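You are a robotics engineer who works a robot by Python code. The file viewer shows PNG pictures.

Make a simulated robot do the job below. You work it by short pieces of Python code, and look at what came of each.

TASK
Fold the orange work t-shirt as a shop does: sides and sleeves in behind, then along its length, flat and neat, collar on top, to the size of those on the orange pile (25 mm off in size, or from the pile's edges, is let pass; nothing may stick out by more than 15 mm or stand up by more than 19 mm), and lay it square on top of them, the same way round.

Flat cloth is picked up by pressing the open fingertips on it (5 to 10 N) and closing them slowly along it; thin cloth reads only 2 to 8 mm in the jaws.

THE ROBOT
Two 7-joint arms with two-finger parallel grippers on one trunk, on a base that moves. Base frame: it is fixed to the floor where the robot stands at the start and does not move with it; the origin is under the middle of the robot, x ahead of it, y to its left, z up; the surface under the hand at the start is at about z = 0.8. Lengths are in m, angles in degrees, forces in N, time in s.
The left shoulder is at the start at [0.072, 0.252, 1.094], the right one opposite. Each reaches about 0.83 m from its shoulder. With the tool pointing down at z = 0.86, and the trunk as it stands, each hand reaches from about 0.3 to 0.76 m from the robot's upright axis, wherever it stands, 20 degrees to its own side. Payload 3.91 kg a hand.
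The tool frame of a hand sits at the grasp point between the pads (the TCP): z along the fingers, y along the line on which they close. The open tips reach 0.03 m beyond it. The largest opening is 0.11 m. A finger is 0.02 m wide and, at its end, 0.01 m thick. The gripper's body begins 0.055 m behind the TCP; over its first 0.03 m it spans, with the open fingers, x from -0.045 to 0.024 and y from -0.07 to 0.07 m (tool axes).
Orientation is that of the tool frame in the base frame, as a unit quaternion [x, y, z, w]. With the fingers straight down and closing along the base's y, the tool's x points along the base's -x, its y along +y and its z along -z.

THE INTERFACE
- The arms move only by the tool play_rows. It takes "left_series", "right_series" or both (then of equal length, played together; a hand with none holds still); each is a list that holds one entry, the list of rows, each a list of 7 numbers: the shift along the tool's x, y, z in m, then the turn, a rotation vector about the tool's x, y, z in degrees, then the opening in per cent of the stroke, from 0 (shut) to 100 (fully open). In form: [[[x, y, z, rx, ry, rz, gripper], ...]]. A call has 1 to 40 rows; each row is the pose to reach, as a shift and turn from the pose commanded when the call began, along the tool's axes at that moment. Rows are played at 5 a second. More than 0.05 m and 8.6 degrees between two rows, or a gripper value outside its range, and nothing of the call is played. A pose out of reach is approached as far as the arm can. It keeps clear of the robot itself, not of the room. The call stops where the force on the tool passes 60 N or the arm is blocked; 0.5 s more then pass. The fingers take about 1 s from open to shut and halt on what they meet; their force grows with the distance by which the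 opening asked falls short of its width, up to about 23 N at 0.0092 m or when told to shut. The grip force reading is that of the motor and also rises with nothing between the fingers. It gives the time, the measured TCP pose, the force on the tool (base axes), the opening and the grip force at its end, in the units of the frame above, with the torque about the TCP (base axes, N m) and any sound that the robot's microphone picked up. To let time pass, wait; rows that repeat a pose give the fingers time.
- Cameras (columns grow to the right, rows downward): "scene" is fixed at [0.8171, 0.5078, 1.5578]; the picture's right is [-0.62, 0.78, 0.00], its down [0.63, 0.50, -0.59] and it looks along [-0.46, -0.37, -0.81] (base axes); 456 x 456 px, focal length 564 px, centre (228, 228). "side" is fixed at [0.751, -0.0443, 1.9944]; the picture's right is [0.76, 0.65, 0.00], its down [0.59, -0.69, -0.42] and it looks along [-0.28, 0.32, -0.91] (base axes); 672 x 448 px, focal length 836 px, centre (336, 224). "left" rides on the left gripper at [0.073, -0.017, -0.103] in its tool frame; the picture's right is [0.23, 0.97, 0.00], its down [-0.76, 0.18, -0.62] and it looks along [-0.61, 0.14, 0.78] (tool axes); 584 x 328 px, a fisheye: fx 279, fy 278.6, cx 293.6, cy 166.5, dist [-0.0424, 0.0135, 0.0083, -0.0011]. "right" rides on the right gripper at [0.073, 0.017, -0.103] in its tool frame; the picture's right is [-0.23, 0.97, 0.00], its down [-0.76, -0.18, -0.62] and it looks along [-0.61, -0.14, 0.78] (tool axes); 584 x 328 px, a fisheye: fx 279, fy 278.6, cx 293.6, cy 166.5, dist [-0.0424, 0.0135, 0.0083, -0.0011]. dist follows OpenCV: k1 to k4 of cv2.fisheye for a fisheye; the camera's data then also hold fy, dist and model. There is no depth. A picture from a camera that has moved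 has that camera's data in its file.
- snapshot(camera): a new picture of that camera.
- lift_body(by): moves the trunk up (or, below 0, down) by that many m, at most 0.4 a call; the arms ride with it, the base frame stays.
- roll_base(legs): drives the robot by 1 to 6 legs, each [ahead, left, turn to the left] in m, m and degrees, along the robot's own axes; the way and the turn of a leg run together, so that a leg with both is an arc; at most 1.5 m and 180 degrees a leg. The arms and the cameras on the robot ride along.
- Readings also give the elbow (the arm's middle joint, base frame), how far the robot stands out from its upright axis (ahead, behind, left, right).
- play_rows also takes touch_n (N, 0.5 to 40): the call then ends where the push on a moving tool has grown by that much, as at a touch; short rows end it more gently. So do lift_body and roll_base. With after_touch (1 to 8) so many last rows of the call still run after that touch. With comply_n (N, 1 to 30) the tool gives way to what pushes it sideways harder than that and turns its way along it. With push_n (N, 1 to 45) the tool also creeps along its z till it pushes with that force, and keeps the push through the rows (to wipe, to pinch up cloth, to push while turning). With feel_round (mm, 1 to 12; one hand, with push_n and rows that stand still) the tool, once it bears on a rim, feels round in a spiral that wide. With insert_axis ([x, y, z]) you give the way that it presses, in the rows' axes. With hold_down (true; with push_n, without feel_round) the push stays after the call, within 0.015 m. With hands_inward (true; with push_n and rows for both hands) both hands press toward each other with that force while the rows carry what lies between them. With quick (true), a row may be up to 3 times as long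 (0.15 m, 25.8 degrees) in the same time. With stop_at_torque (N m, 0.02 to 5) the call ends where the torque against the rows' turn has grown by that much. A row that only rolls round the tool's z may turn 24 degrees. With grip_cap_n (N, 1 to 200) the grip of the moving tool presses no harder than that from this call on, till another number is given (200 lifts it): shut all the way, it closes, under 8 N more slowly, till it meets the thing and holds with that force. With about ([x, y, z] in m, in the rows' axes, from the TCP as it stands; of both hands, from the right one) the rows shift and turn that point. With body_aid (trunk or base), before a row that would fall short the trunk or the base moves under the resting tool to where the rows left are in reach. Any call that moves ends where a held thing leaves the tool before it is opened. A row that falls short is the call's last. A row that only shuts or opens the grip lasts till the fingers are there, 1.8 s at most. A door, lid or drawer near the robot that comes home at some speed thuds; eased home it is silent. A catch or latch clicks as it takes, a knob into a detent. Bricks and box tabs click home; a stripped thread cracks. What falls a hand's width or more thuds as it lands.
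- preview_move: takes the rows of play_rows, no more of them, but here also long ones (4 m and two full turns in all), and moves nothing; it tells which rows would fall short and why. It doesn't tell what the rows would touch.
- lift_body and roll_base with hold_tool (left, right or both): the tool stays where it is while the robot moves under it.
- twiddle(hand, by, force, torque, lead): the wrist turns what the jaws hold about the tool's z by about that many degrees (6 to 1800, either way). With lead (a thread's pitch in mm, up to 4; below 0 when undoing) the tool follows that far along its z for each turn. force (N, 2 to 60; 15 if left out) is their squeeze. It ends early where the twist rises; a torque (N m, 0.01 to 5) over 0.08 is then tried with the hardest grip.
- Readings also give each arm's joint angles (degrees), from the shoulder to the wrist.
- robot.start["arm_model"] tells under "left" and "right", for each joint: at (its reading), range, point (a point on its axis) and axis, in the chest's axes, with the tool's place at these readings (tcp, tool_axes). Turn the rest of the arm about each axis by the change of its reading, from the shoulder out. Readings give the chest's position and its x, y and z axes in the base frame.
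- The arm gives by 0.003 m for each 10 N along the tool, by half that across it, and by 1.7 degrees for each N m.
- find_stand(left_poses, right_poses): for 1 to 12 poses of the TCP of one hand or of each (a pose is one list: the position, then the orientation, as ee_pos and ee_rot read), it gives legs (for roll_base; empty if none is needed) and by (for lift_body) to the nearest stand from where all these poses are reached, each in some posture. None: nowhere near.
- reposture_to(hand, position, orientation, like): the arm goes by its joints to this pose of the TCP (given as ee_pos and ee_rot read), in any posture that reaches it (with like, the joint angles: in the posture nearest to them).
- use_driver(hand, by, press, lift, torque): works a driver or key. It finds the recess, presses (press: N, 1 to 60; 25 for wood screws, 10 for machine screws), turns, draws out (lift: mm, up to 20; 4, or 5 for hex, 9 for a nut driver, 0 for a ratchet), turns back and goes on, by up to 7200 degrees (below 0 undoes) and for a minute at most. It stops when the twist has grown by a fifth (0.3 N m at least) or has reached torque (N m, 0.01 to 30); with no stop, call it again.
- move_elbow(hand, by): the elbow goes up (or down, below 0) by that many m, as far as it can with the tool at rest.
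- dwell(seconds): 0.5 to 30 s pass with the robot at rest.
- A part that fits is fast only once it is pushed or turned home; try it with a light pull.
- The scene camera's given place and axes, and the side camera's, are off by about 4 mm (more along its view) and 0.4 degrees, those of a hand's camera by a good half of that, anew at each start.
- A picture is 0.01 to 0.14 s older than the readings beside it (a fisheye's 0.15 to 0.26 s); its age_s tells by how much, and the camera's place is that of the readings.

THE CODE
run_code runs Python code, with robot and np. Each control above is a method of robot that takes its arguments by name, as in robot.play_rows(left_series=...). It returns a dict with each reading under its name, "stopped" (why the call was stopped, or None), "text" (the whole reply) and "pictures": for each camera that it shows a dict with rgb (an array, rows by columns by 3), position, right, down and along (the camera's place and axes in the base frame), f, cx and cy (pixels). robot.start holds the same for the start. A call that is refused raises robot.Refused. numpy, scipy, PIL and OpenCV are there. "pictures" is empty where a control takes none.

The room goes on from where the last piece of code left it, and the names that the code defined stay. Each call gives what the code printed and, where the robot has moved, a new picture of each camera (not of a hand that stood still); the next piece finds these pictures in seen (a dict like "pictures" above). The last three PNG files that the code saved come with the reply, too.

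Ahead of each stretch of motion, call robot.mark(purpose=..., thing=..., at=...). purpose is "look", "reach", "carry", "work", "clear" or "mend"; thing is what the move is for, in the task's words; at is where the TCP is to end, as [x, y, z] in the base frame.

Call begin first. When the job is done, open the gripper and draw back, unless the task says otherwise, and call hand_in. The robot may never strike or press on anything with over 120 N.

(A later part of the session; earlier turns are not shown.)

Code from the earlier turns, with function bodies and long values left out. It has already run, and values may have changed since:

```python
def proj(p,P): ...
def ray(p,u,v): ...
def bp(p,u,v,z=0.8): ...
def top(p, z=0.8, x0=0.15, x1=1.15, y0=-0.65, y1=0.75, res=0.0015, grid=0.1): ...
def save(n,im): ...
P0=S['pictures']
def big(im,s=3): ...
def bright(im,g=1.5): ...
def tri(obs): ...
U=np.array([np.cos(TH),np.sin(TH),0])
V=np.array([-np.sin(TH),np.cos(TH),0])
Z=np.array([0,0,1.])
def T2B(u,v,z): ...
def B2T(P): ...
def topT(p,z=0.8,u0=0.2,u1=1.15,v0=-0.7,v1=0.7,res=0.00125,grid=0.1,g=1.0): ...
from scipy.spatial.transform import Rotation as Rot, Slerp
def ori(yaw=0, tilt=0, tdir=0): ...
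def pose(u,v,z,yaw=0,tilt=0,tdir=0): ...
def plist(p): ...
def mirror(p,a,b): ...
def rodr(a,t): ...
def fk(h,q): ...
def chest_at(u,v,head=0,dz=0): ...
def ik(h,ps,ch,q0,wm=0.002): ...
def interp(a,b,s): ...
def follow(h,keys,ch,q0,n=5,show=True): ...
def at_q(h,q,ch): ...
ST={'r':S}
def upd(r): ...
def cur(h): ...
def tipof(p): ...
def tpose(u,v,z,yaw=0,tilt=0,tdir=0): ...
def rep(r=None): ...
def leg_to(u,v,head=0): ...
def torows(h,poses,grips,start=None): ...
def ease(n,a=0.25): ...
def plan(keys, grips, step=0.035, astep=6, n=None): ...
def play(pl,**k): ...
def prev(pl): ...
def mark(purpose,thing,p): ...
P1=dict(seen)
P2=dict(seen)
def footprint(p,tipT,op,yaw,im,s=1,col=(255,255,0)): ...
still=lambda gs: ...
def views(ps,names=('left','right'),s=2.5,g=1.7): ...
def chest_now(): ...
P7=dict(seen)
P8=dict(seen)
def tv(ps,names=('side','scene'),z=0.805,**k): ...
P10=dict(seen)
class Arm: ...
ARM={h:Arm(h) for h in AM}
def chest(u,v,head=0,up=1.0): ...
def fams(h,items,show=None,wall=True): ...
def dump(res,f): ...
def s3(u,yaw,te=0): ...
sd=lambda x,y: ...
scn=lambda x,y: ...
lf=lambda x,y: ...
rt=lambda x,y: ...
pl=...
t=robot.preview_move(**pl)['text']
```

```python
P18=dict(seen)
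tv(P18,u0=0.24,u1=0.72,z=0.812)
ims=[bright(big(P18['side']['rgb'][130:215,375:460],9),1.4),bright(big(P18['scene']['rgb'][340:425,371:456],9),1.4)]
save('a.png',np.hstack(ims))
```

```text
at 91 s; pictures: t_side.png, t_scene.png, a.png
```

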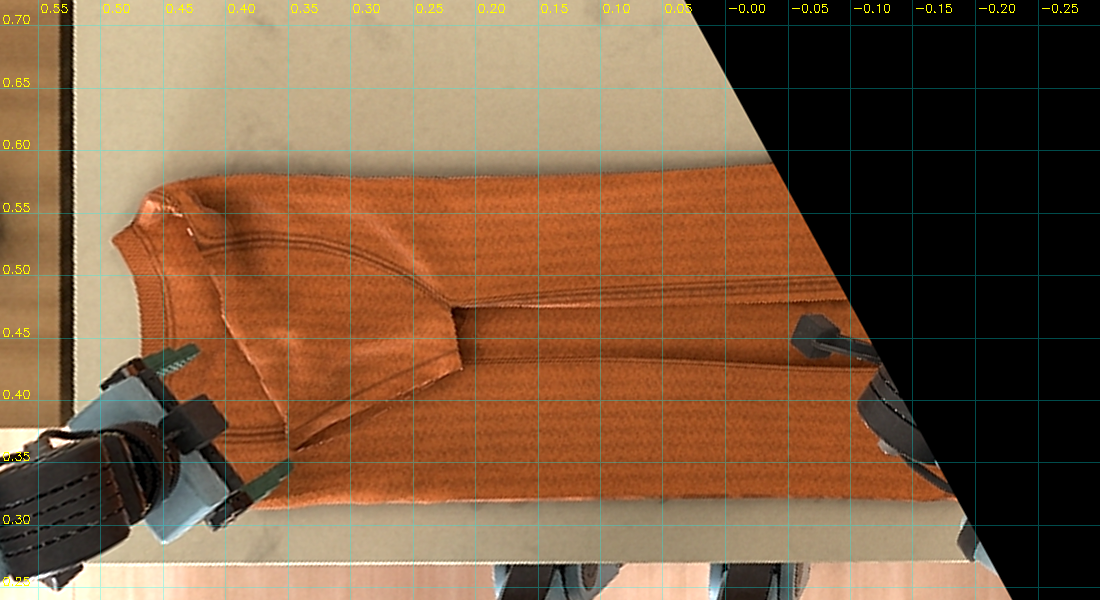

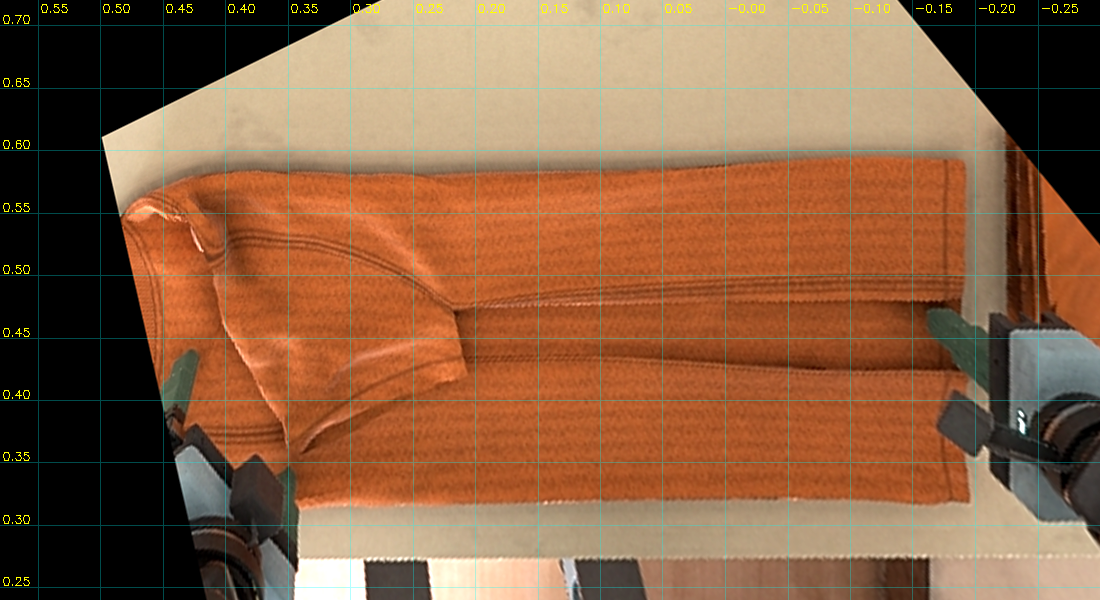

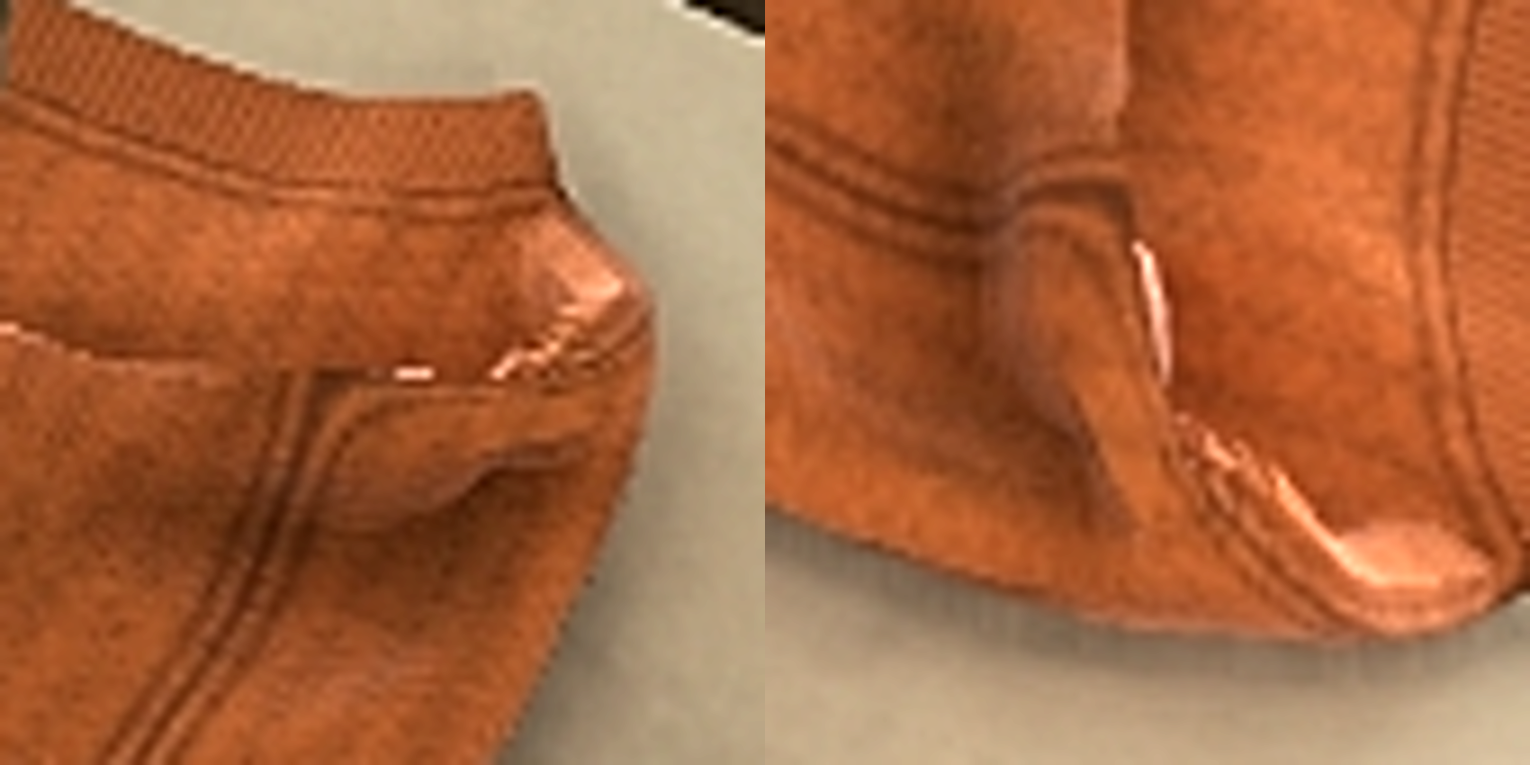

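```python
sd=lambda x,y:(P18['side'],375+x/9-.44,130+y/9-.44)
scn=lambda x,y:(P18['scene'],371+(x-765)/9-.44,340+y/9-.44)
for n,o in {'glint':[sd(412,373),scn(1153,300)],'seamtop':[sd(320,378),scn(1125,178)],'corner':[sd(610,290),scn(1420,575)],'seam flat':[sd(250,550),scn(950,215)],'collar base':[sd(553,195),scn(1515,560)]}.items():
    X,e=tri(o); print(n,np.round(B2T(X),3),e)
for n,o in {'armpit':[(P18['side'],325,259.5),(P18['scene'],293,285)],'cufflow':[(P18['side'],295,251),(P18['scene'],297,257)],'tip':[(P18['side'],302,166),(P18['scene'],398,256)]}.items():
    X,e=tri(o); print(n,np.round(B2T(X),3),e)
save('a.png',np.hstack([topT(P['side'],z=0.0,u0=-0.7,u1=0.5,v0=-0.2,v1=1.3,res=0.002) for P in (P0,P8)]))
save('b.png',np.hstack([topT(P['scene'],z=0.0,u0=-1.3,u1=0.3,v0=-0.8,v1=0.8,res=0.0025) for P in (P0,P8)]))
save('c.png',np.hstack([topT(P[k],z=0.0,u0=-0.7,u1=0.7,v0=-0.8,v1=1.0,res=0.0025,g=1.5) for P,k in ((P10,'left'),(P10,'right'))]))
```

```text
glint [0.537 0.42  0.83 ] [array([-0.2, -0.6]), array([-0.6,  0.3])]
seamtop [0.523 0.41  0.834] [array([-0.4, -1.3]), array([-1.3,  0.7])]
corner [0.554 0.467 0.809] [array([-0.9, -3.1]), array([-3.4,  1.8])]
seam flat [0.522 0.391 0.798] [array([-0.3, -1. ]), array([-1. ,  0.6])]
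collar base [0.537 0.483 0.797] [array([-0.3, -1.1]), array([-1.2,  0.6])]
armpit [0.474 0.22  0.815] [array([-0.4, -1. ]), array([-0.8,  0.5])]
cufflow [0.429 0.208 0.823] [array([-0.3, -0.9]), array([-0.7,  0.5])]
tip [0.362 0.345 0.822] [array([-0.9, -3.5]), array([-3.3,  1.8])]
at 91 s; pictures: a.png, b.png, c.png
```

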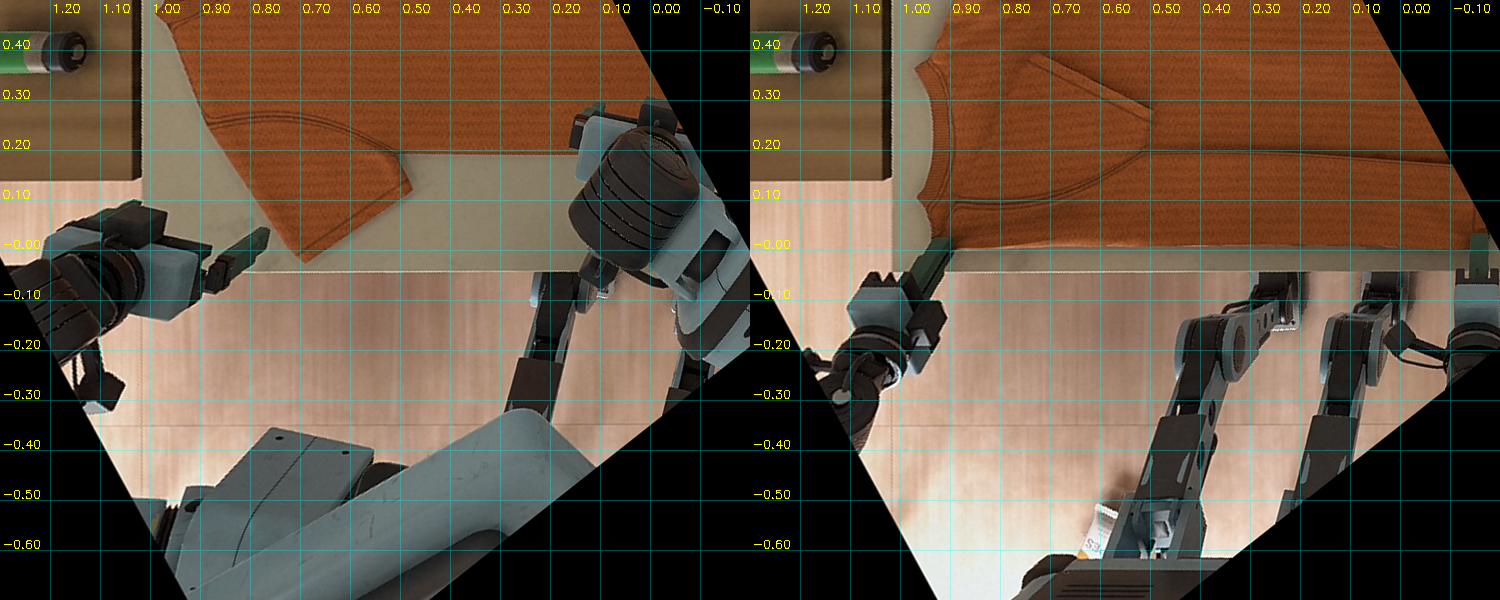

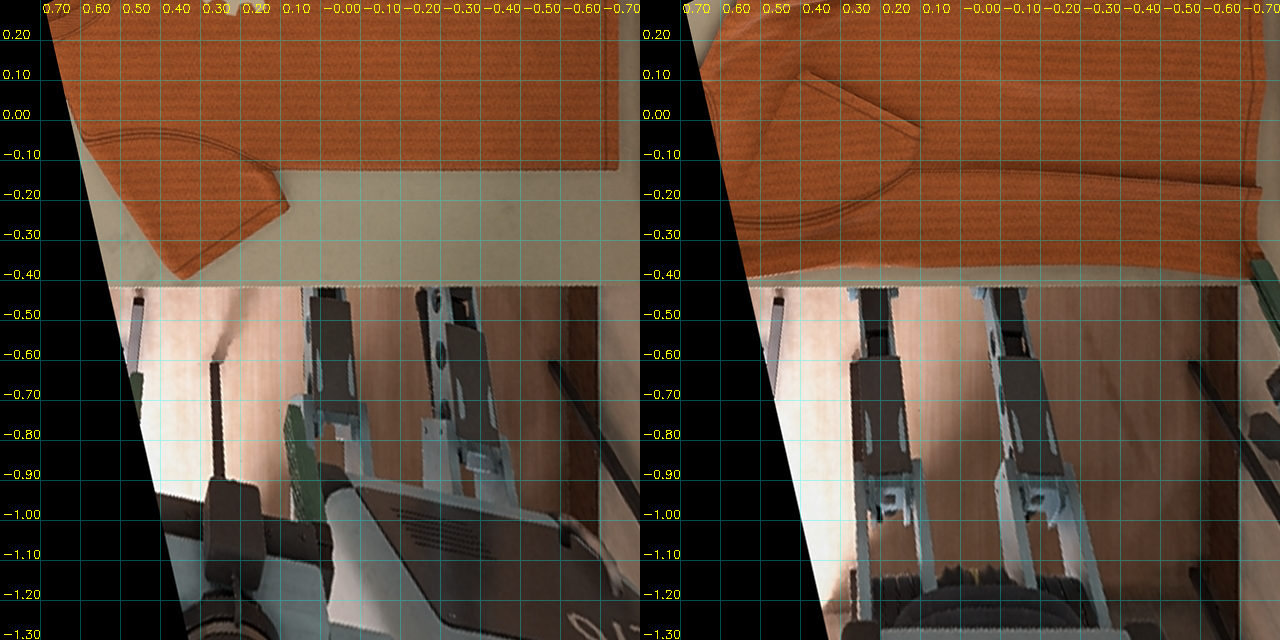

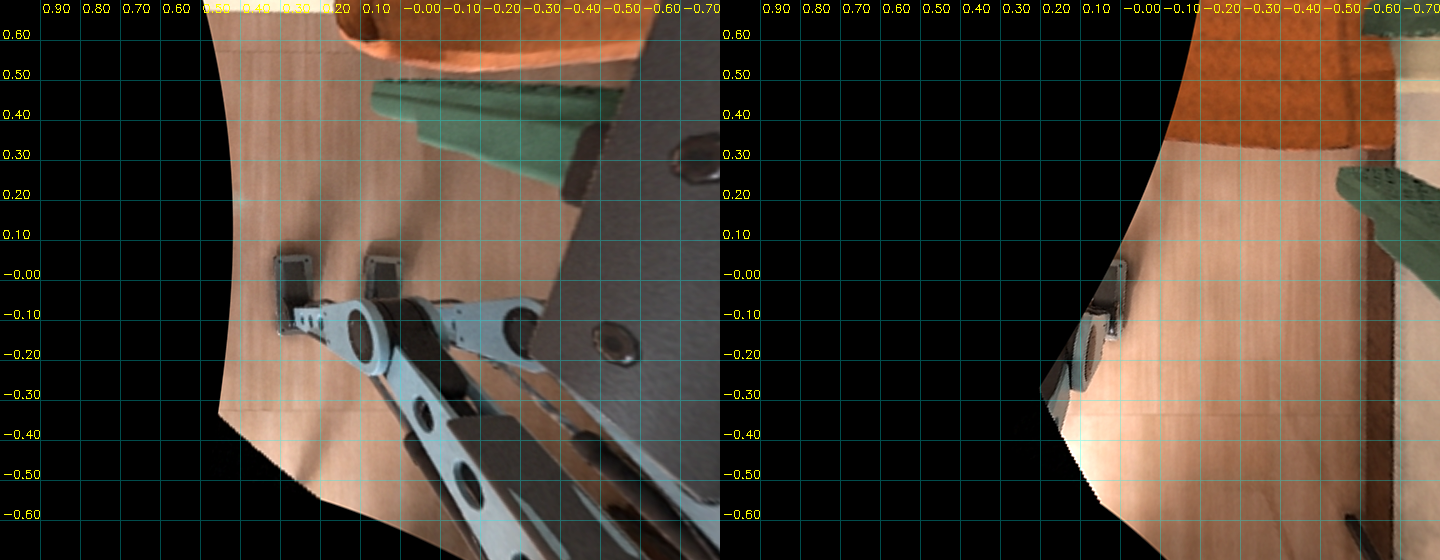

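```python
save('a.png',np.hstack([bright(big(P['side']['rgb'][0:230,0:230],3),1.0) for P in (P7,P18)]))
save('b.png',np.hstack([bright(big(P['scene']['rgb'][60:250,330:456],4),1.0) for P in (P0,P2,P7)]))
save('c.png',np.hstack([bright(big(P18['left']['rgb'][0:250,0:160],4),1.8),bright(big(P18['right']['rgb'][60:310,0:160],4),1.8)]))
for z in (0,0.1,0.2,0.4,0.6):
    X=bp(P0['scene'],437,222,z); print(z,np.round(B2T(X),2),np.round(proj(P0['side'],X)), np.round(B2T(bp(P7['side'],85,108,z)),2))
```

```text
0 [-0.45  0.46  0.  ] [ 74. 152.] [-0.51  0.59  0.  ]
0.1 [-0.37  0.45  0.1 ] [ 89. 150.] [-0.45  0.55  0.1 ]
0.2 [-0.28  0.44  0.2 ] [105. 147.] [-0.39  0.51  0.2 ]
0.4 [-0.1   0.42  0.4 ] [142. 140.] [-0.26  0.43  0.4 ]
0.6 [0.07 0.41 0.6 ] [190. 131.] [-0.14  0.35  0.6 ]
at 91 s; pictures: a.png, b.png, c.png
```

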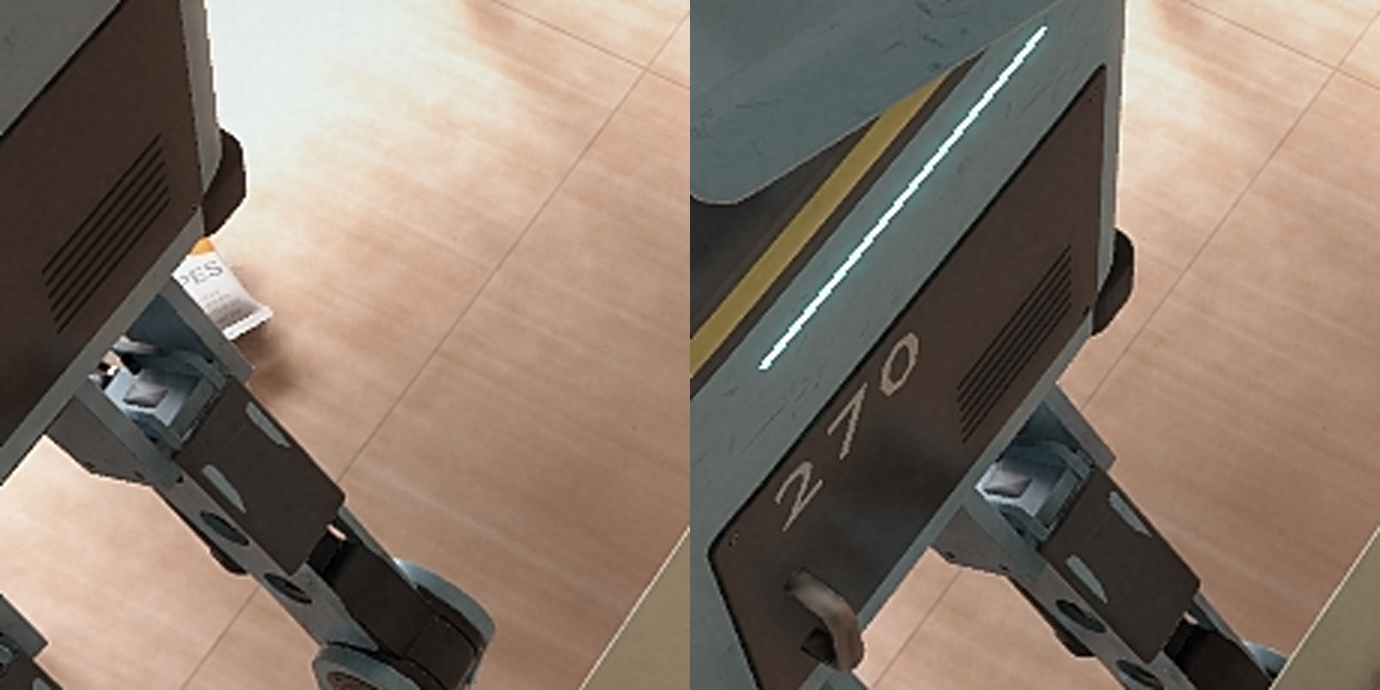

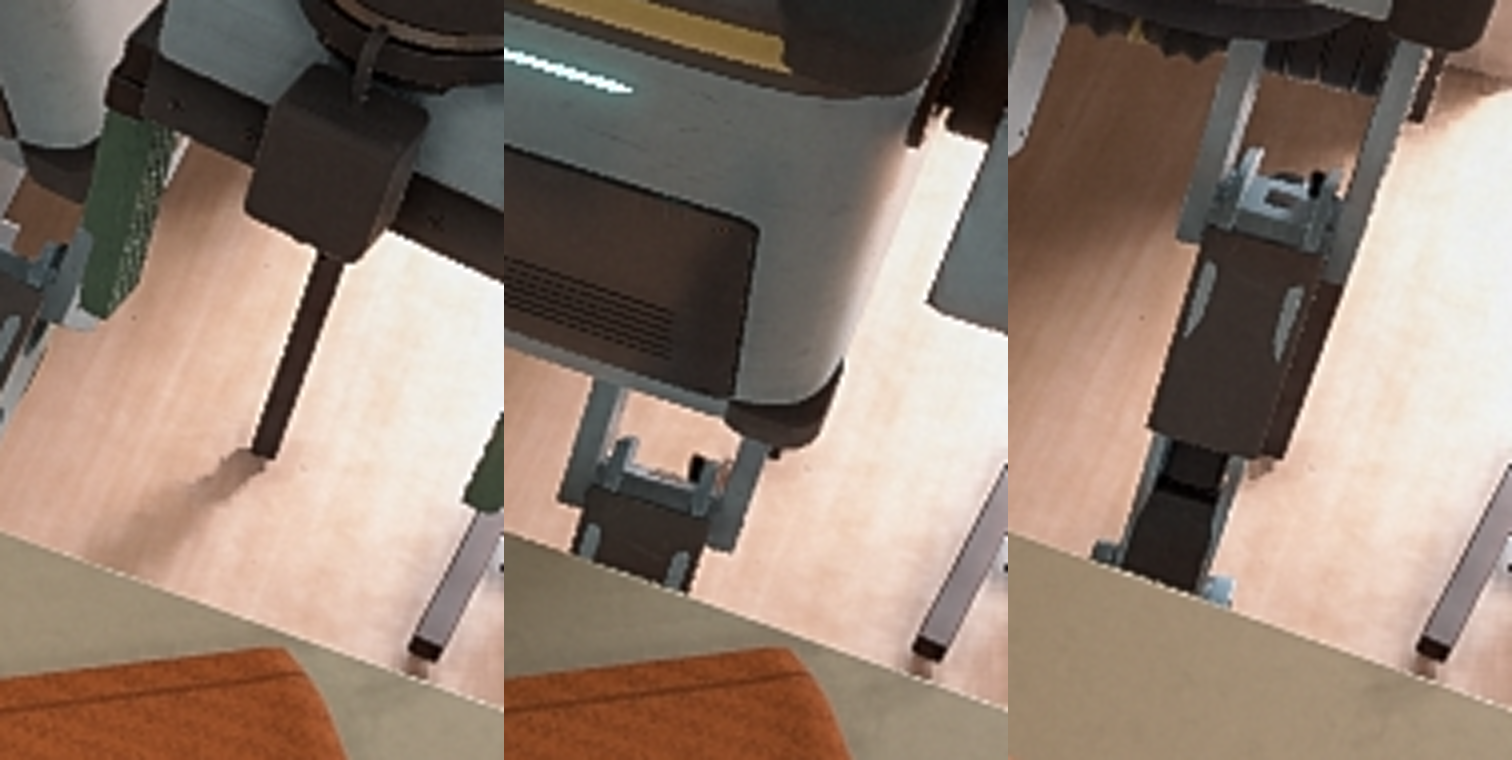

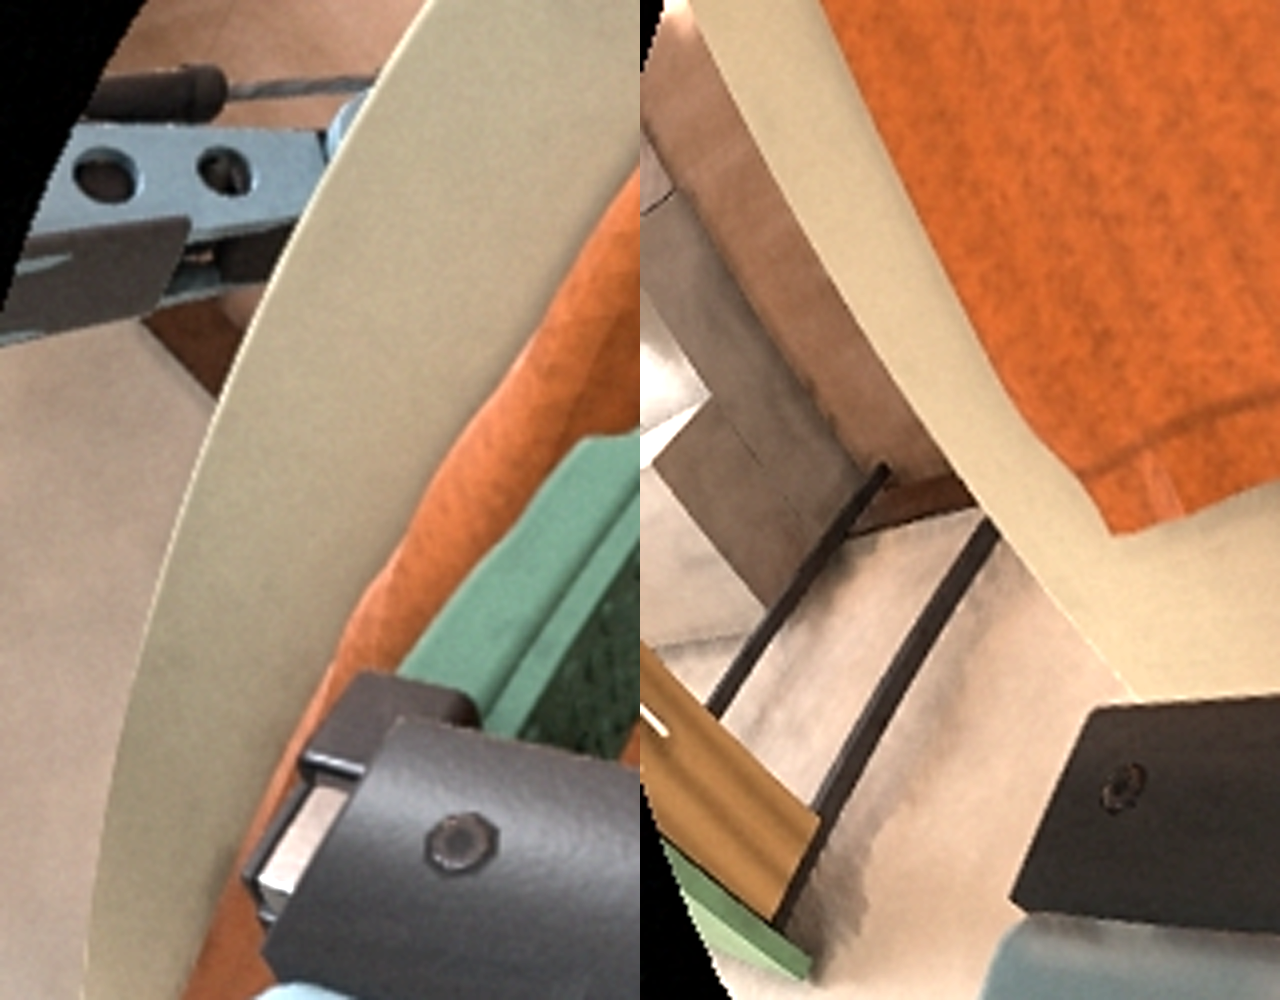

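```python
def marg(h,f,items,wall=True):
    a=ARM[h]; out=[]
    for ps,ch in items:
        Q,E=a.sols(ps,ch,72)
        if len(Q)==0: out.append(-99); continue
        q=Q[f*72:(f+1)*72]; e=E[f*72:(f+1)*72]; m=a.margin(q)
        ec=(e[:,:1]*U+e[:,1:2]*V+e[:,2:]*Z-ch[0])@ch[1]
        ok=(e[:,2]>0.97)&((np.abs(ec[:,1])>0.235)|(ec[:,0]>0.24))
        out.append(int(np.where(ok,m,-90).max()))
    return out
Y=-180
def both(pl_,pr_,b): 
    ch=chest(*b); return marg('left',1,[(p,ch) for p in pl_]),marg('right',0,[(p,ch) for p in pr_])
print('start')
for b in [(u,v,h,1) for u in (0.02,0.08) for v in (-0.1,-0.04,0.02) for h in (0,-15)]:
    print(b,both([tpose(.552,-.155,.8,Y),tpose(.552,-.12,.92,Y),tpose(.552,-.05,1.0,Y)],[tpose(.362,-.155,.8,Y),tpose(.362,-.12,.92,Y),tpose(.362,-.05,1.0,Y)],b))
print('end')
for b in [(u,v,h,1) for u in (0.02,0.08) for v in (0.28,0.35,0.42) for h in (0,-15)]:
    f=lambda u:[tpose(u,.3,1.0,Y),tpose(u,.385,.83,Y,20,-90),tpose(u,.47,.83,Y),tpose(u,.41,.81,Y),tpose(u,.3,1.0,Y),tpose(u,.2,1.13,Y,0)]
    print(b,both(f(.552),f(.355),b))
```

```text
start
(0.02, -0.1, 0, 1) ([13, 25, 35], [34, 29, 28])
(0.02, -0.1, -15, 1) ([38, 38, 37], [30, 25, 13])
(0.02, -0.04, 0, 1) ([-99, 13, 27], [28, 21, 28])
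(0.02, -0.04, -15, 1) ([27, 37, 36], [38, 34, 23])
(0.02, 0.02, 0, 1) ([-99, -4, 16], [25, 16, 20])
(0.02, 0.02, -15, 1) ([11, 27, 36], [38, 30, 33])
(0.08, -0.1, 0, 1) ([21, 30, 37], [25, 19, 27])
(0.08, -0.1, -15, 1) ([41, 39, 34], [32, 26, 14])
(0.08, -0.04, 0, 1) ([9, 20, 32], [19, 11, 18])
(0.08, -0.04, -15, 1) ([31, 39, 37], [30, 23, 24])
(0.08, 0.02, 0, 1) ([-99, 8, 22], [15, 5, 10])
(0.08, 0.02, -15, 1) ([19, 30, 37], [26, 18, 22])
end
(0.02, 0.28, 0, 1) ([32, 36, 43, 43, 32, 12], [31, 5, 4, 15, 31, 23])
(0.02, 0.28, -15, 1) ([35, 47, 43, 44, 35, 31], [19, -10, -12, 0, 19, 34])
(0.02, 0.35, 0, 1) ([20, 42, 43, 35, 20, -99], [21, 16, 17, 27, 21, 17])
(0.02, 0.35, -15, 1) ([37, 52, 42, 44, 37, 23], [30, 3, 2, 12, 30, 30])
(0.02, 0.42, 0, 1) ([5, 32, 34, 23, 5, -99], [14, 26, 28, 37, 14, 14])
(0.02, 0.42, -15, 1) ([31, 55, 42, 43, 31, 1], [28, 14, 14, 24, 28, 27])
(0.08, 0.28, 0, 1) ([36, 48, 41, 43, 36, 19], [22, 6, 4, 15, 22, 13])
(0.08, 0.28, -15, 1) ([36, 35, 33, 38, 36, 32], [19, -6, -8, 3, 19, 24])
(0.08, 0.35, 0, 1) ([26, 49, 41, 40, 26, 4], [11, 16, 16, 26, 11, 6])
(0.08, 0.35, -15, 1) ([38, 38, 36, 42, 38, 26], [23, 5, 4, 15, 23, 18])
(0.08, 0.42, 0, 1) ([13, 38, 39, 29, 13, -99], [3, 24, 27, 28, 3, 3])
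(0.08, 0.42, -15, 1) ([33, 45, 42, 41, 33, 13], [15, 14, 16, 26, 15, 15])
at 91 s; pictures: none, as the robot has not moved
```

```python
up=lambda u:[tpose(u,-.155,.8,Y),tpose(u,-.02,.94,Y),tpose(u,.12,1.07,Y)]
dn=lambda u:[tpose(u,.12,1.07,Y),tpose(u,.25,.96,Y,10,-90),tpose(u,.385,.83,Y,20,-90),tpose(u,.47,.83,Y),tpose(u,.41,.81,Y)]
for b in [(u,v,h,1) for u in (0.03,0.07) for v in (-0.04,0.0,0.04) for h in (-10,-18)]:
    print('A',b,both(up(.552),up(.362),b))
for b in [(u,v,h,1) for u in (0.03,0.07) for v in (0.30,0.34,0.38) for h in (-4,-10)]:
    print('B',b,both(dn(.552),dn(.362),b))
```

```text
A (0.03, -0.04, -10, 1) ([19, 39, 31], [35, 24, 0])
A (0.03, -0.04, -18, 1) ([33, 37, 28], [36, 16, -8])
A (0.03, 0.0, -10, 1) ([8, 38, 33], [32, 30, 6])
A (0.03, 0.0, -18, 1) ([24, 38, 29], [39, 23, 0])
A (0.03, 0.04, -10, 1) ([-99, 34, 34], [30, 29, 13])
A (0.03, 0.04, -18, 1) ([14, 39, 31], [37, 29, 6])
A (0.07, -0.04, -10, 1) ([23, 39, 32], [28, 24, 0])
A (0.07, -0.04, -18, 1) ([35, 37, 26], [34, 17, -7])
A (0.07, 0.0, -10, 1) ([15, 38, 33], [25, 27, 7])
A (0.07, 0.0, -18, 1) ([28, 38, 28], [31, 23, 0])
A (0.07, 0.04, -10, 1) ([4, 36, 35], [23, 22, 13])
A (0.07, 0.04, -18, 1) ([19, 39, 31], [29, 28, 6])
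B (0.03, 0.3, -4, 1) ([-5, 34, 43, 43, 44], [15, 30, 5, 3, 14])
B (0.03, 0.3, -10, 1) ([10, 43, 48, 42, 44], [20, 27, 0, -2, 8])
B (0.03, 0.34, -4, 1) ([-99, 27, 47, 44, 42], [13, 25, 12, 11, 21])
B (0.03, 0.34, -10, 1) ([-99, 36, 52, 43, 44], [19, 30, 6, 5, 15])
B (0.03, 0.38, -4, 1) ([-99, 20, 45, 42, 37], [13, 20, 18, 18, 28])
B (0.03, 0.38, -10, 1) ([-99, 29, 54, 43, 42], [18, 26, 12, 12, 22])
B (0.07, 0.3, -4, 1) ([4, 37, 49, 42, 44], [7, 23, 6, 4, 15])
B (0.07, 0.3, -10, 1) ([14, 43, 43, 41, 43], [12, 27, 1, 0, 10])
B (0.07, 0.34, -4, 1) ([-10, 30, 51, 43, 42], [5, 18, 11, 11, 22])
B (0.07, 0.34, -10, 1) ([4, 38, 45, 43, 44], [11, 22, 7, 6, 17])
B (0.07, 0.38, -4, 1) ([-99, 23, 49, 41, 40], [5, 13, 16, 18, 28])
B (0.07, 0.38, -10, 1) ([-99, 32, 48, 42, 42], [10, 18, 13, 13, 23])
at 91 s; pictures: none, as the robot has not moved
```

```python
def ride(p,b_from,b_to):
    # pose p seen from stand b_from -> same pose relative to the body at stand b_to
    Rz=Rot.from_rotvec([0,0,np.radians(b_to[2]-b_from[2])])
    return (T2B(b_to[0],b_to[1],0)+Rz.apply(p[0]-T2B(b_from[0],b_from[1],0)),Rz*p[1])
def base_now():
    b=ST['r']['robot x, y, heading']; t=B2T([b[0],b[1],0]); return (t[0],t[1],b[2]-12.2)
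mark('mend','orange work t-shirt',tpose(.53,.462,.817,-90))
KL=[tpose(.42,.393,.862,-58),tpose(.525,.372,.862,-85),tpose(.540,.372,.818,-90),tpose(.537,.41,.817,-90),tpose(.531,.462,.817,-90)]
KR=[tpose(.472,-.166,.85,-92),tpose(.46,-.13,.885,-115),tpose(.45,-.10,.89,-130),tpose(.445,-.085,.89,-137),tpose(.44,-.07,.89,-145)]
pl=plan({'left':KL,'right':KR},{'left':[100,80,10,0,0,0],'right':[0,0,20,35,40,46]},step=0.02,astep=6)
t=robot.preview_move(**pl)['text']; print(t,len(pl['left_series'][0]))
if 'every row' in t: r=play(pl)
```

```text
every row is in reach 18
t 95.1 stopped None
left tip [0.5312 0.462  0.8165] zax [-0.    0.01 -1.  ] F [ 0.2 -0.1 -0.3] open 0.0 ff 17.7 q [ 84  56 -94  99  74 -71 -44] elb [0.31 0.65 1.15]
right tip [ 0.4396 -0.0702  0.8898] zax [-0.  0. -1.] F [0.2 0.4 0.2] open 0.051 ff 0.1 q [  88   51  -92  125 -108   84   39] elb [ 0.33 -0.36  1.15]
base [0.081 0.141] -0.4 chest [0.094 0.138 1.229] [0.9425, 0.1968, -0.2701] [-0.478, 0.036]
at 95 s; pictures: scene, right, left, side
```

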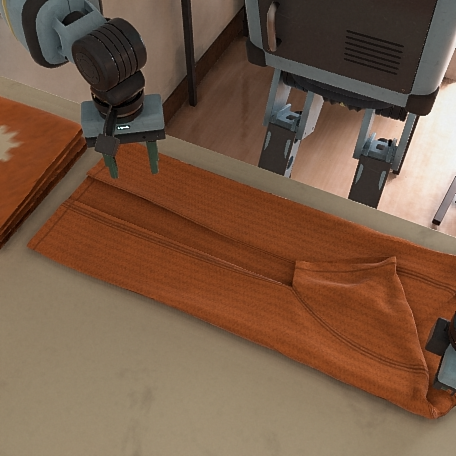

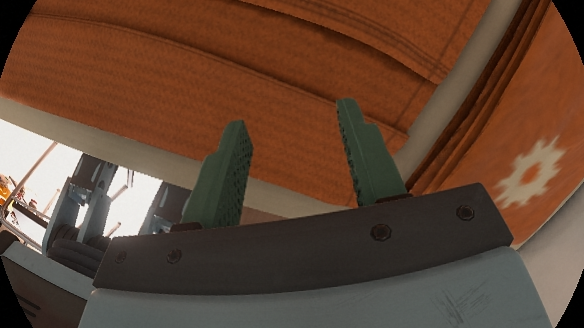

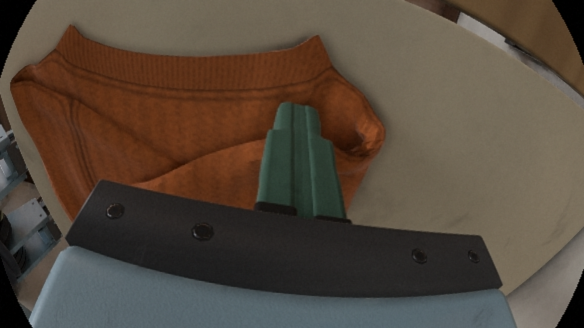

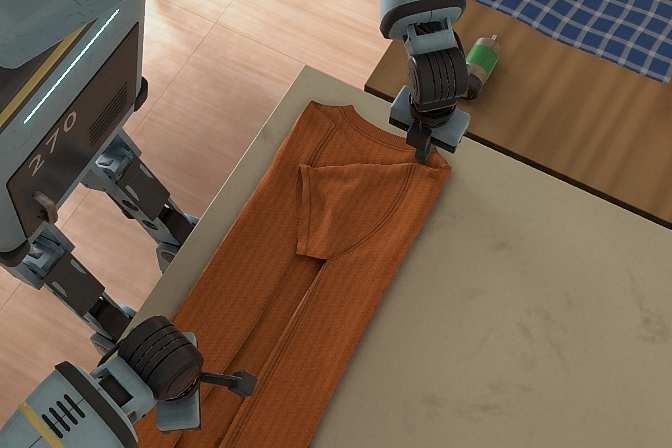

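```python
P19=dict(seen)
A=(0.04,-0.01,-14); bn=base_now()
hl=ride(tpose(.553,-.153,.885,Y),A,bn); hr=ride(tpose(.362,-.153,.885,Y),A,bn)
print(B2T(tipof(hl)),B2T(tipof(hr)))
mark('reach','orange work t-shirt',tpose(.553,-.153,.806,Y))
KL=[tpose(.533,.455,.865,-95),tpose(.58,.30,.895,-130),hl]
KR=[tpose(.44,-.06,.89,-148),tpose(.436,0.0,.89,-157),hr]
pl=plan({'left':KL,'right':KR},{'left':[0,5,35,46],'right':46},step=0.035,astep=7)
t=robot.preview_move(**pl)['text']; print(t,len(pl['left_series'][0]))
if 'every row' in t:
    r=play(pl)
    r=upd(robot.roll_base(legs=[leg_to(*A)])); rep(r)
```

```text
[0.61365084 0.12251523 0.885     ] [0.42800629 0.07760308 0.885     ]
every row is in reach 14
t 98.5 stopped None
left tip [0.6135 0.1227 0.8859] zax [ 0. -0. -1.] F [ 0.3 -0.3 -0.2] open 0.0513 ff 0.1 q [  94    3  -93   63   81  -81 -105] elb [0.44 0.38 1.16]
right tip [0.4282 0.0777 0.8842] zax [-0. -0. -1.] F [0.2 0.3 0.2] open 0.051 ff 0.2 q [  85   25  -90  116 -110   90   77] elb [ 0.4  -0.23  1.12]
base [0.081 0.141] -0.4 chest [0.093 0.138 1.23 ] [0.9429, 0.1968, -0.2687] [-0.478, 0.036]
t 100.9 stopped None
left tip [ 0.5505 -0.158   0.8862] zax [-0. -0. -1.] F [ 0.3 -0.5 -0.1] open 0.0513 ff 0.0 q [  94    3  -93   63   81  -81 -105] elb [0.45 0.13 1.16]
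right tip [ 0.3598 -0.1572  0.8843] zax [-0.  0. -1.] F [0.1 0.3 0.1] open 0.051 ff 0.1 q [  85   25  -90  116 -110   90   77] elb [ 0.26 -0.45  1.12]
base [ 0.037 -0.01 ] -14.2 chest [ 0.05  -0.017  1.23 ] [0.9625, -0.0384, -0.2686] [-0.478, 0.036]
at 101 s; pictures: scene, right, left, side
```

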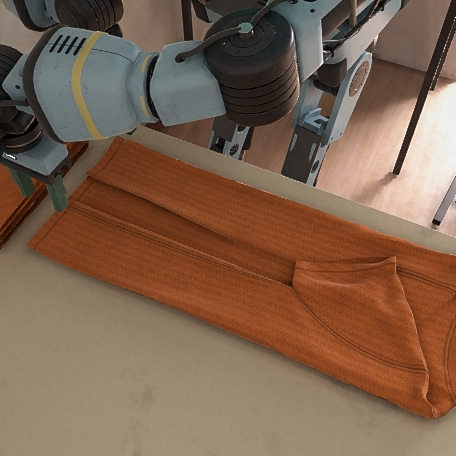

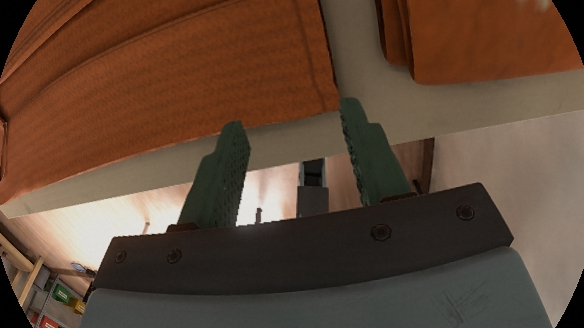

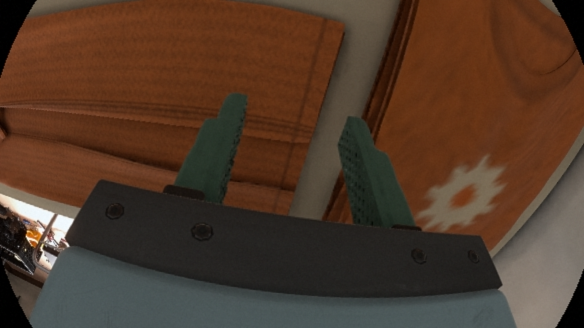

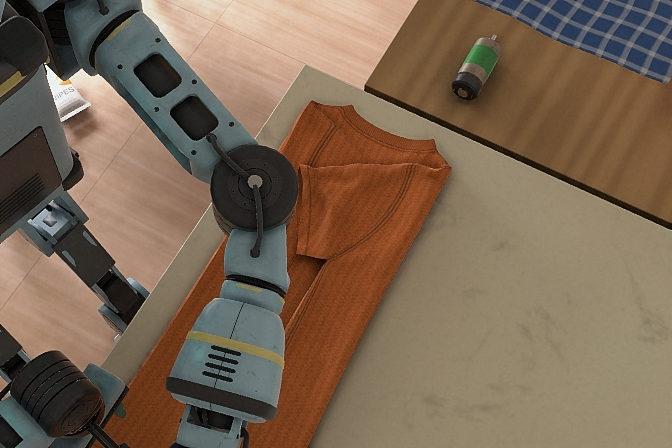

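```python
P20=dict(seen)
print('L corner',B2T(bp(P20['left'],345,22,0.808)),B2T(bp(P20['left'],312,145,0.81)))
print('R corner',B2T(bp(P20['right'],339,110,0.812)),B2T(bp(P20['right'],326,30,0.812)))
a=bright(big(P20['left']['rgb'],2),1.6); footprint(P20['left'],(.553,-.153,.806),.051,Y,a,2)
b=bright(big(P20['right']['rgb'],2),1.6); footprint(P20['right'],(.362,-.153,.808),.051,Y,b,2); save('a.png',np.vstack([a,b]))
kk=dict(z=0.833,u0=0.30,u1=0.74,v0=-0.57,v1=-0.19,res=0.0008,grid=0.05,g=1.6)
save('b.png',np.vstack([np.hstack([topT(P,**kk) for P in (P0['right'],P7['right'],P1['right'])]),np.hstack([topT(P,**kk) for P in (P20['left'],P20['right'],P19['right'])])]))
```

```text
L corner [ 0.60268506 -0.18657398  0.808     ] [ 0.48943727 -0.1898327   0.81      ]
R corner [ 0.32322374 -0.18659205  0.812     ] [ 0.39187188 -0.18864718  0.812     ]
at 101 s; pictures: a.png, b.png
```

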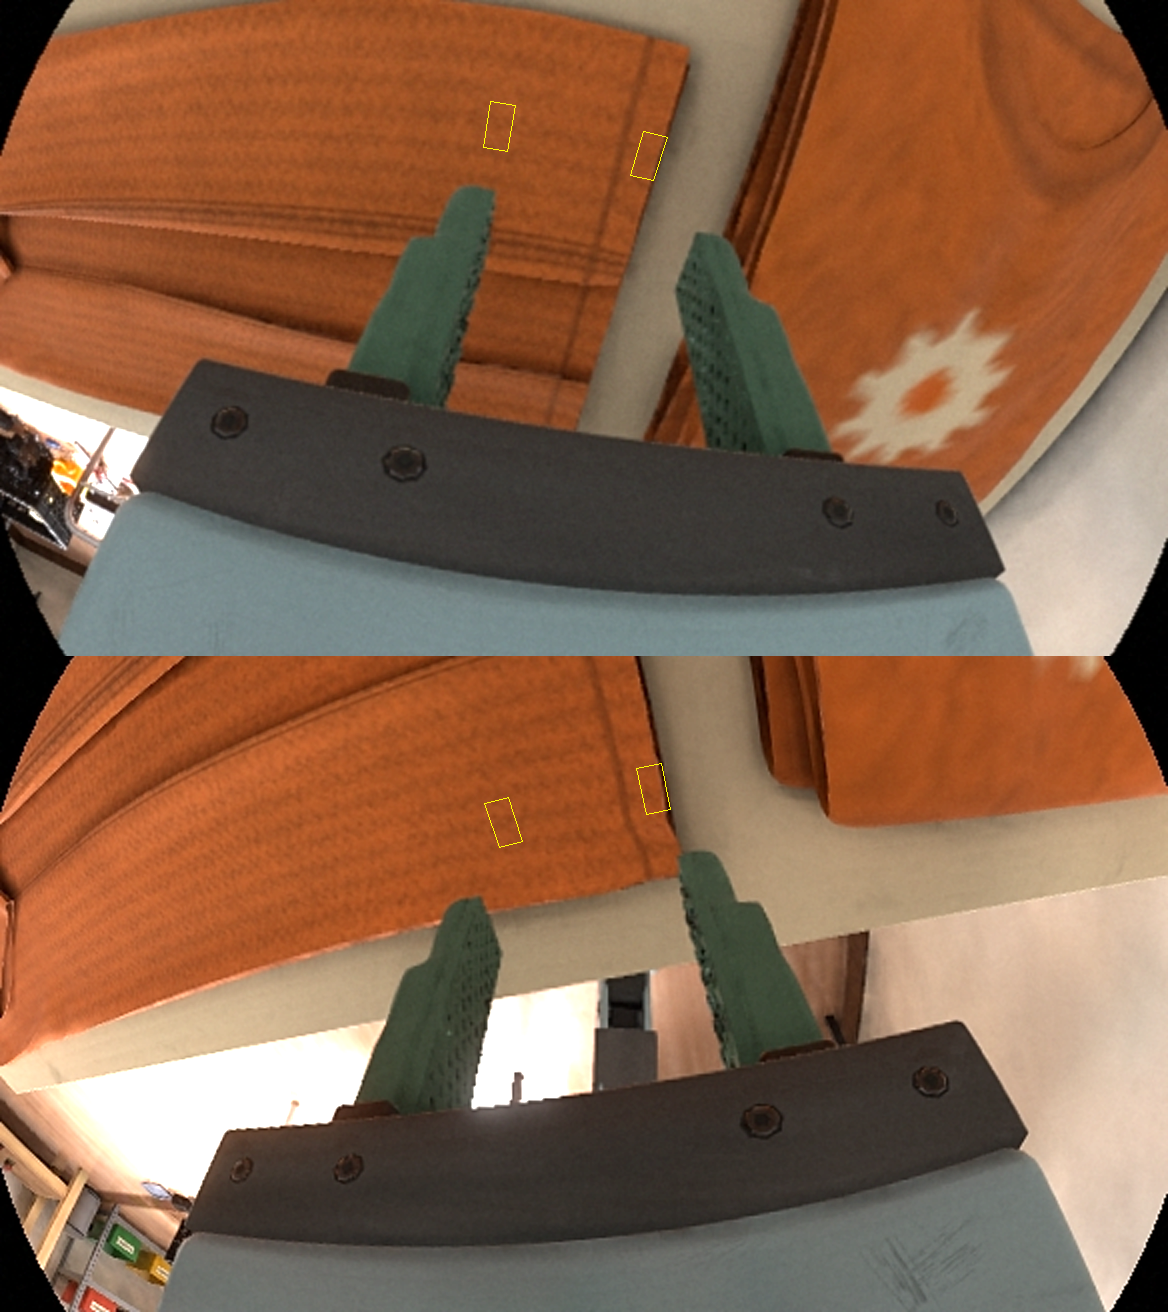

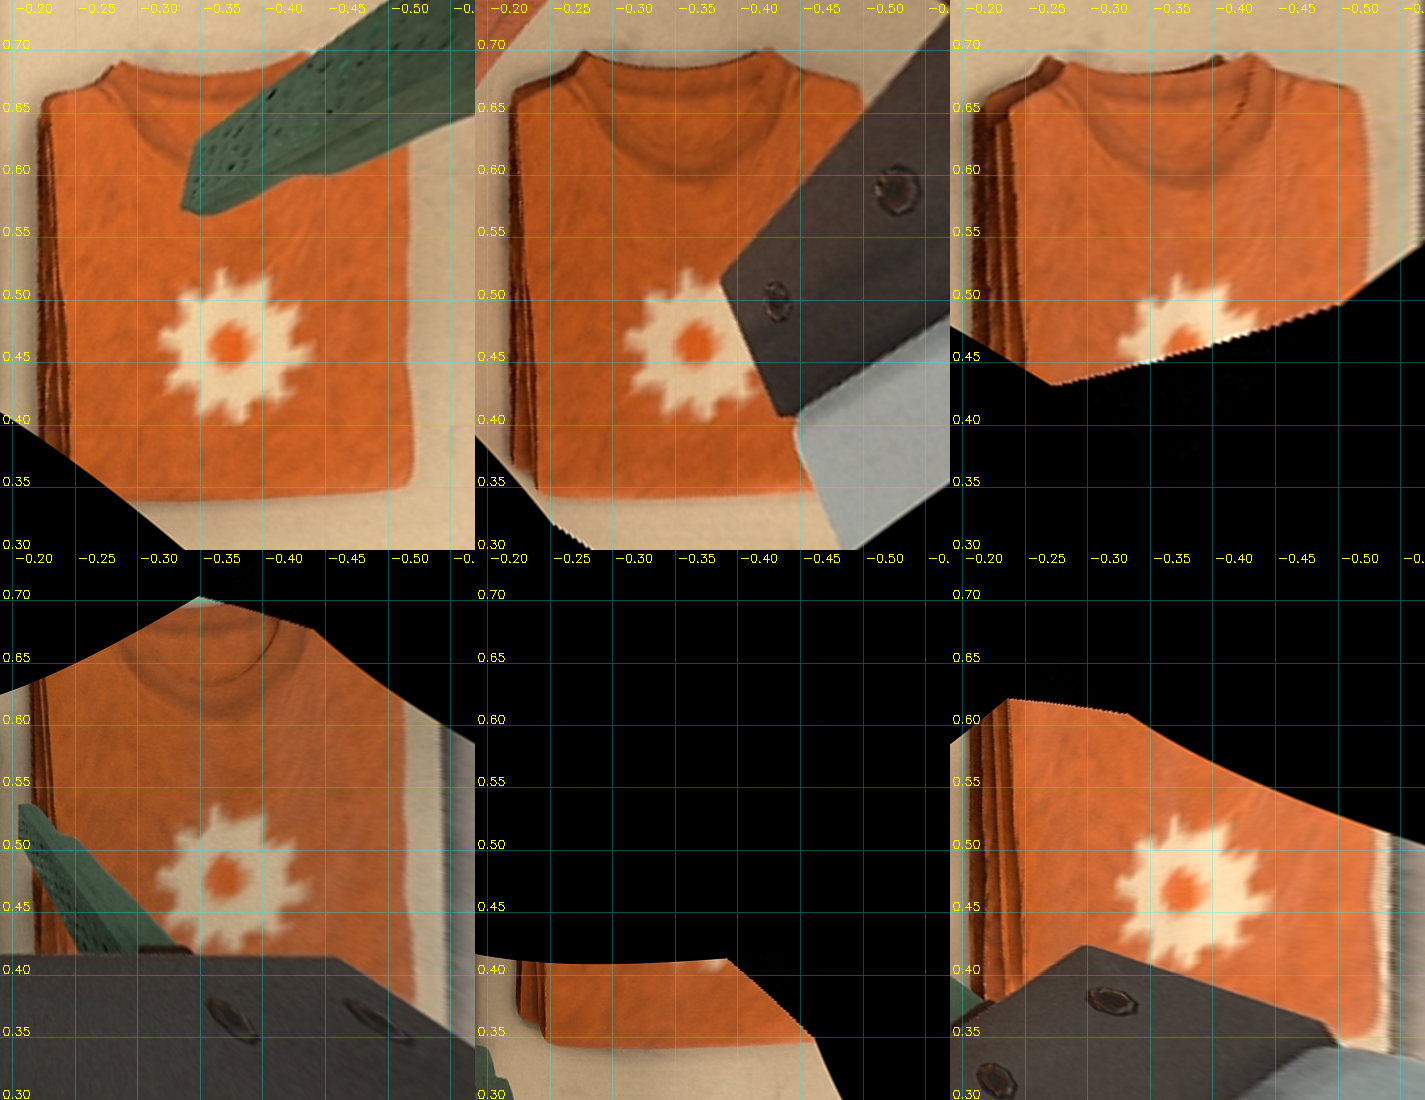

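```python
UL,UR=.557,.365
pl=plan({'left':[tpose(UL,-.152,.816,Y)],'right':[tpose(UR,-.152,.819,Y)]},{'left':46,'right':46},n=5)
r=play(pl)
r=play({'left_series':still([46]*7),'right_series':still([46]*7)},push_n=7)
if min(r['left_force'][2],r['right_force'][2])>5:
    gs=[39,32,25,18,0]
    r=play({'left_series':still(gs),'right_series':still(gs)},push_n=7)
```

```text
t 102.4 stopped None
left tip [ 0.5571 -0.1525  0.8155] zax [-0.  0. -1.] F [ 0.4 -0.3 -0.6] open 0.0513 ff 0.0 q [  87    0  -95   54   78  -76 -110] elb [0.43 0.12 1.12]
right tip [ 0.3647 -0.1524  0.8191] zax [-0.  0. -1.] F [0.1 0.4 0.2] open 0.051 ff 0.1 q [  80   23  -95  109 -117   84   74] elb [ 0.26 -0.44  1.08]
base [ 0.037 -0.011] -14.2 chest [ 0.05  -0.017  1.23 ] [0.9625, -0.0385, -0.2686] [-0.478, 0.036]
t 104.2 stopped None
left tip [ 0.5567 -0.1527  0.8022] zax [-0. -0. -1.] F [ 1.  -0.3  8.2] open 0.0499 ff 0.0 q [  86    0  -95   52   77  -74 -110] elb [0.43 0.11 1.11]
right tip [ 0.3654 -0.1516  0.807 ] zax [-0. -0. -1.] F [ 0.7 -0.6  6.3] open 0.0502 ff 0.0 q [  79   23  -95  108 -119   83   73] elb [ 0.25 -0.43  1.08]
base [ 0.037 -0.011] -14.2 chest [ 0.049 -0.016  1.23 ] [0.9627, -0.0386, -0.2678] [-0.478, 0.036]
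t 111.0 stopped None
left tip [ 0.5567 -0.1526  0.8023] zax [-0. -0. -1.] F [0.5 0.5 6.3] open 0.0064 ff 12.0 q [  86    0  -94   52   77  -75 -111] elb [0.43 0.11 1.11]
right tip [ 0.3652 -0.1511  0.8071] zax [ 0.01 -0.   -1.  ] F [0.8 1.7 6.8] open 0.0084 ff 13.4 q [  78   23  -95  108 -119   83   74] elb [ 0.25 -0.43  1.08]
base [ 0.037 -0.011] -14.2 chest [ 0.049 -0.016  1.23 ] [0.9626, -0.0386, -0.2681] [-0.478, 0.036]
at 111 s; pictures: scene, right, left, side
```

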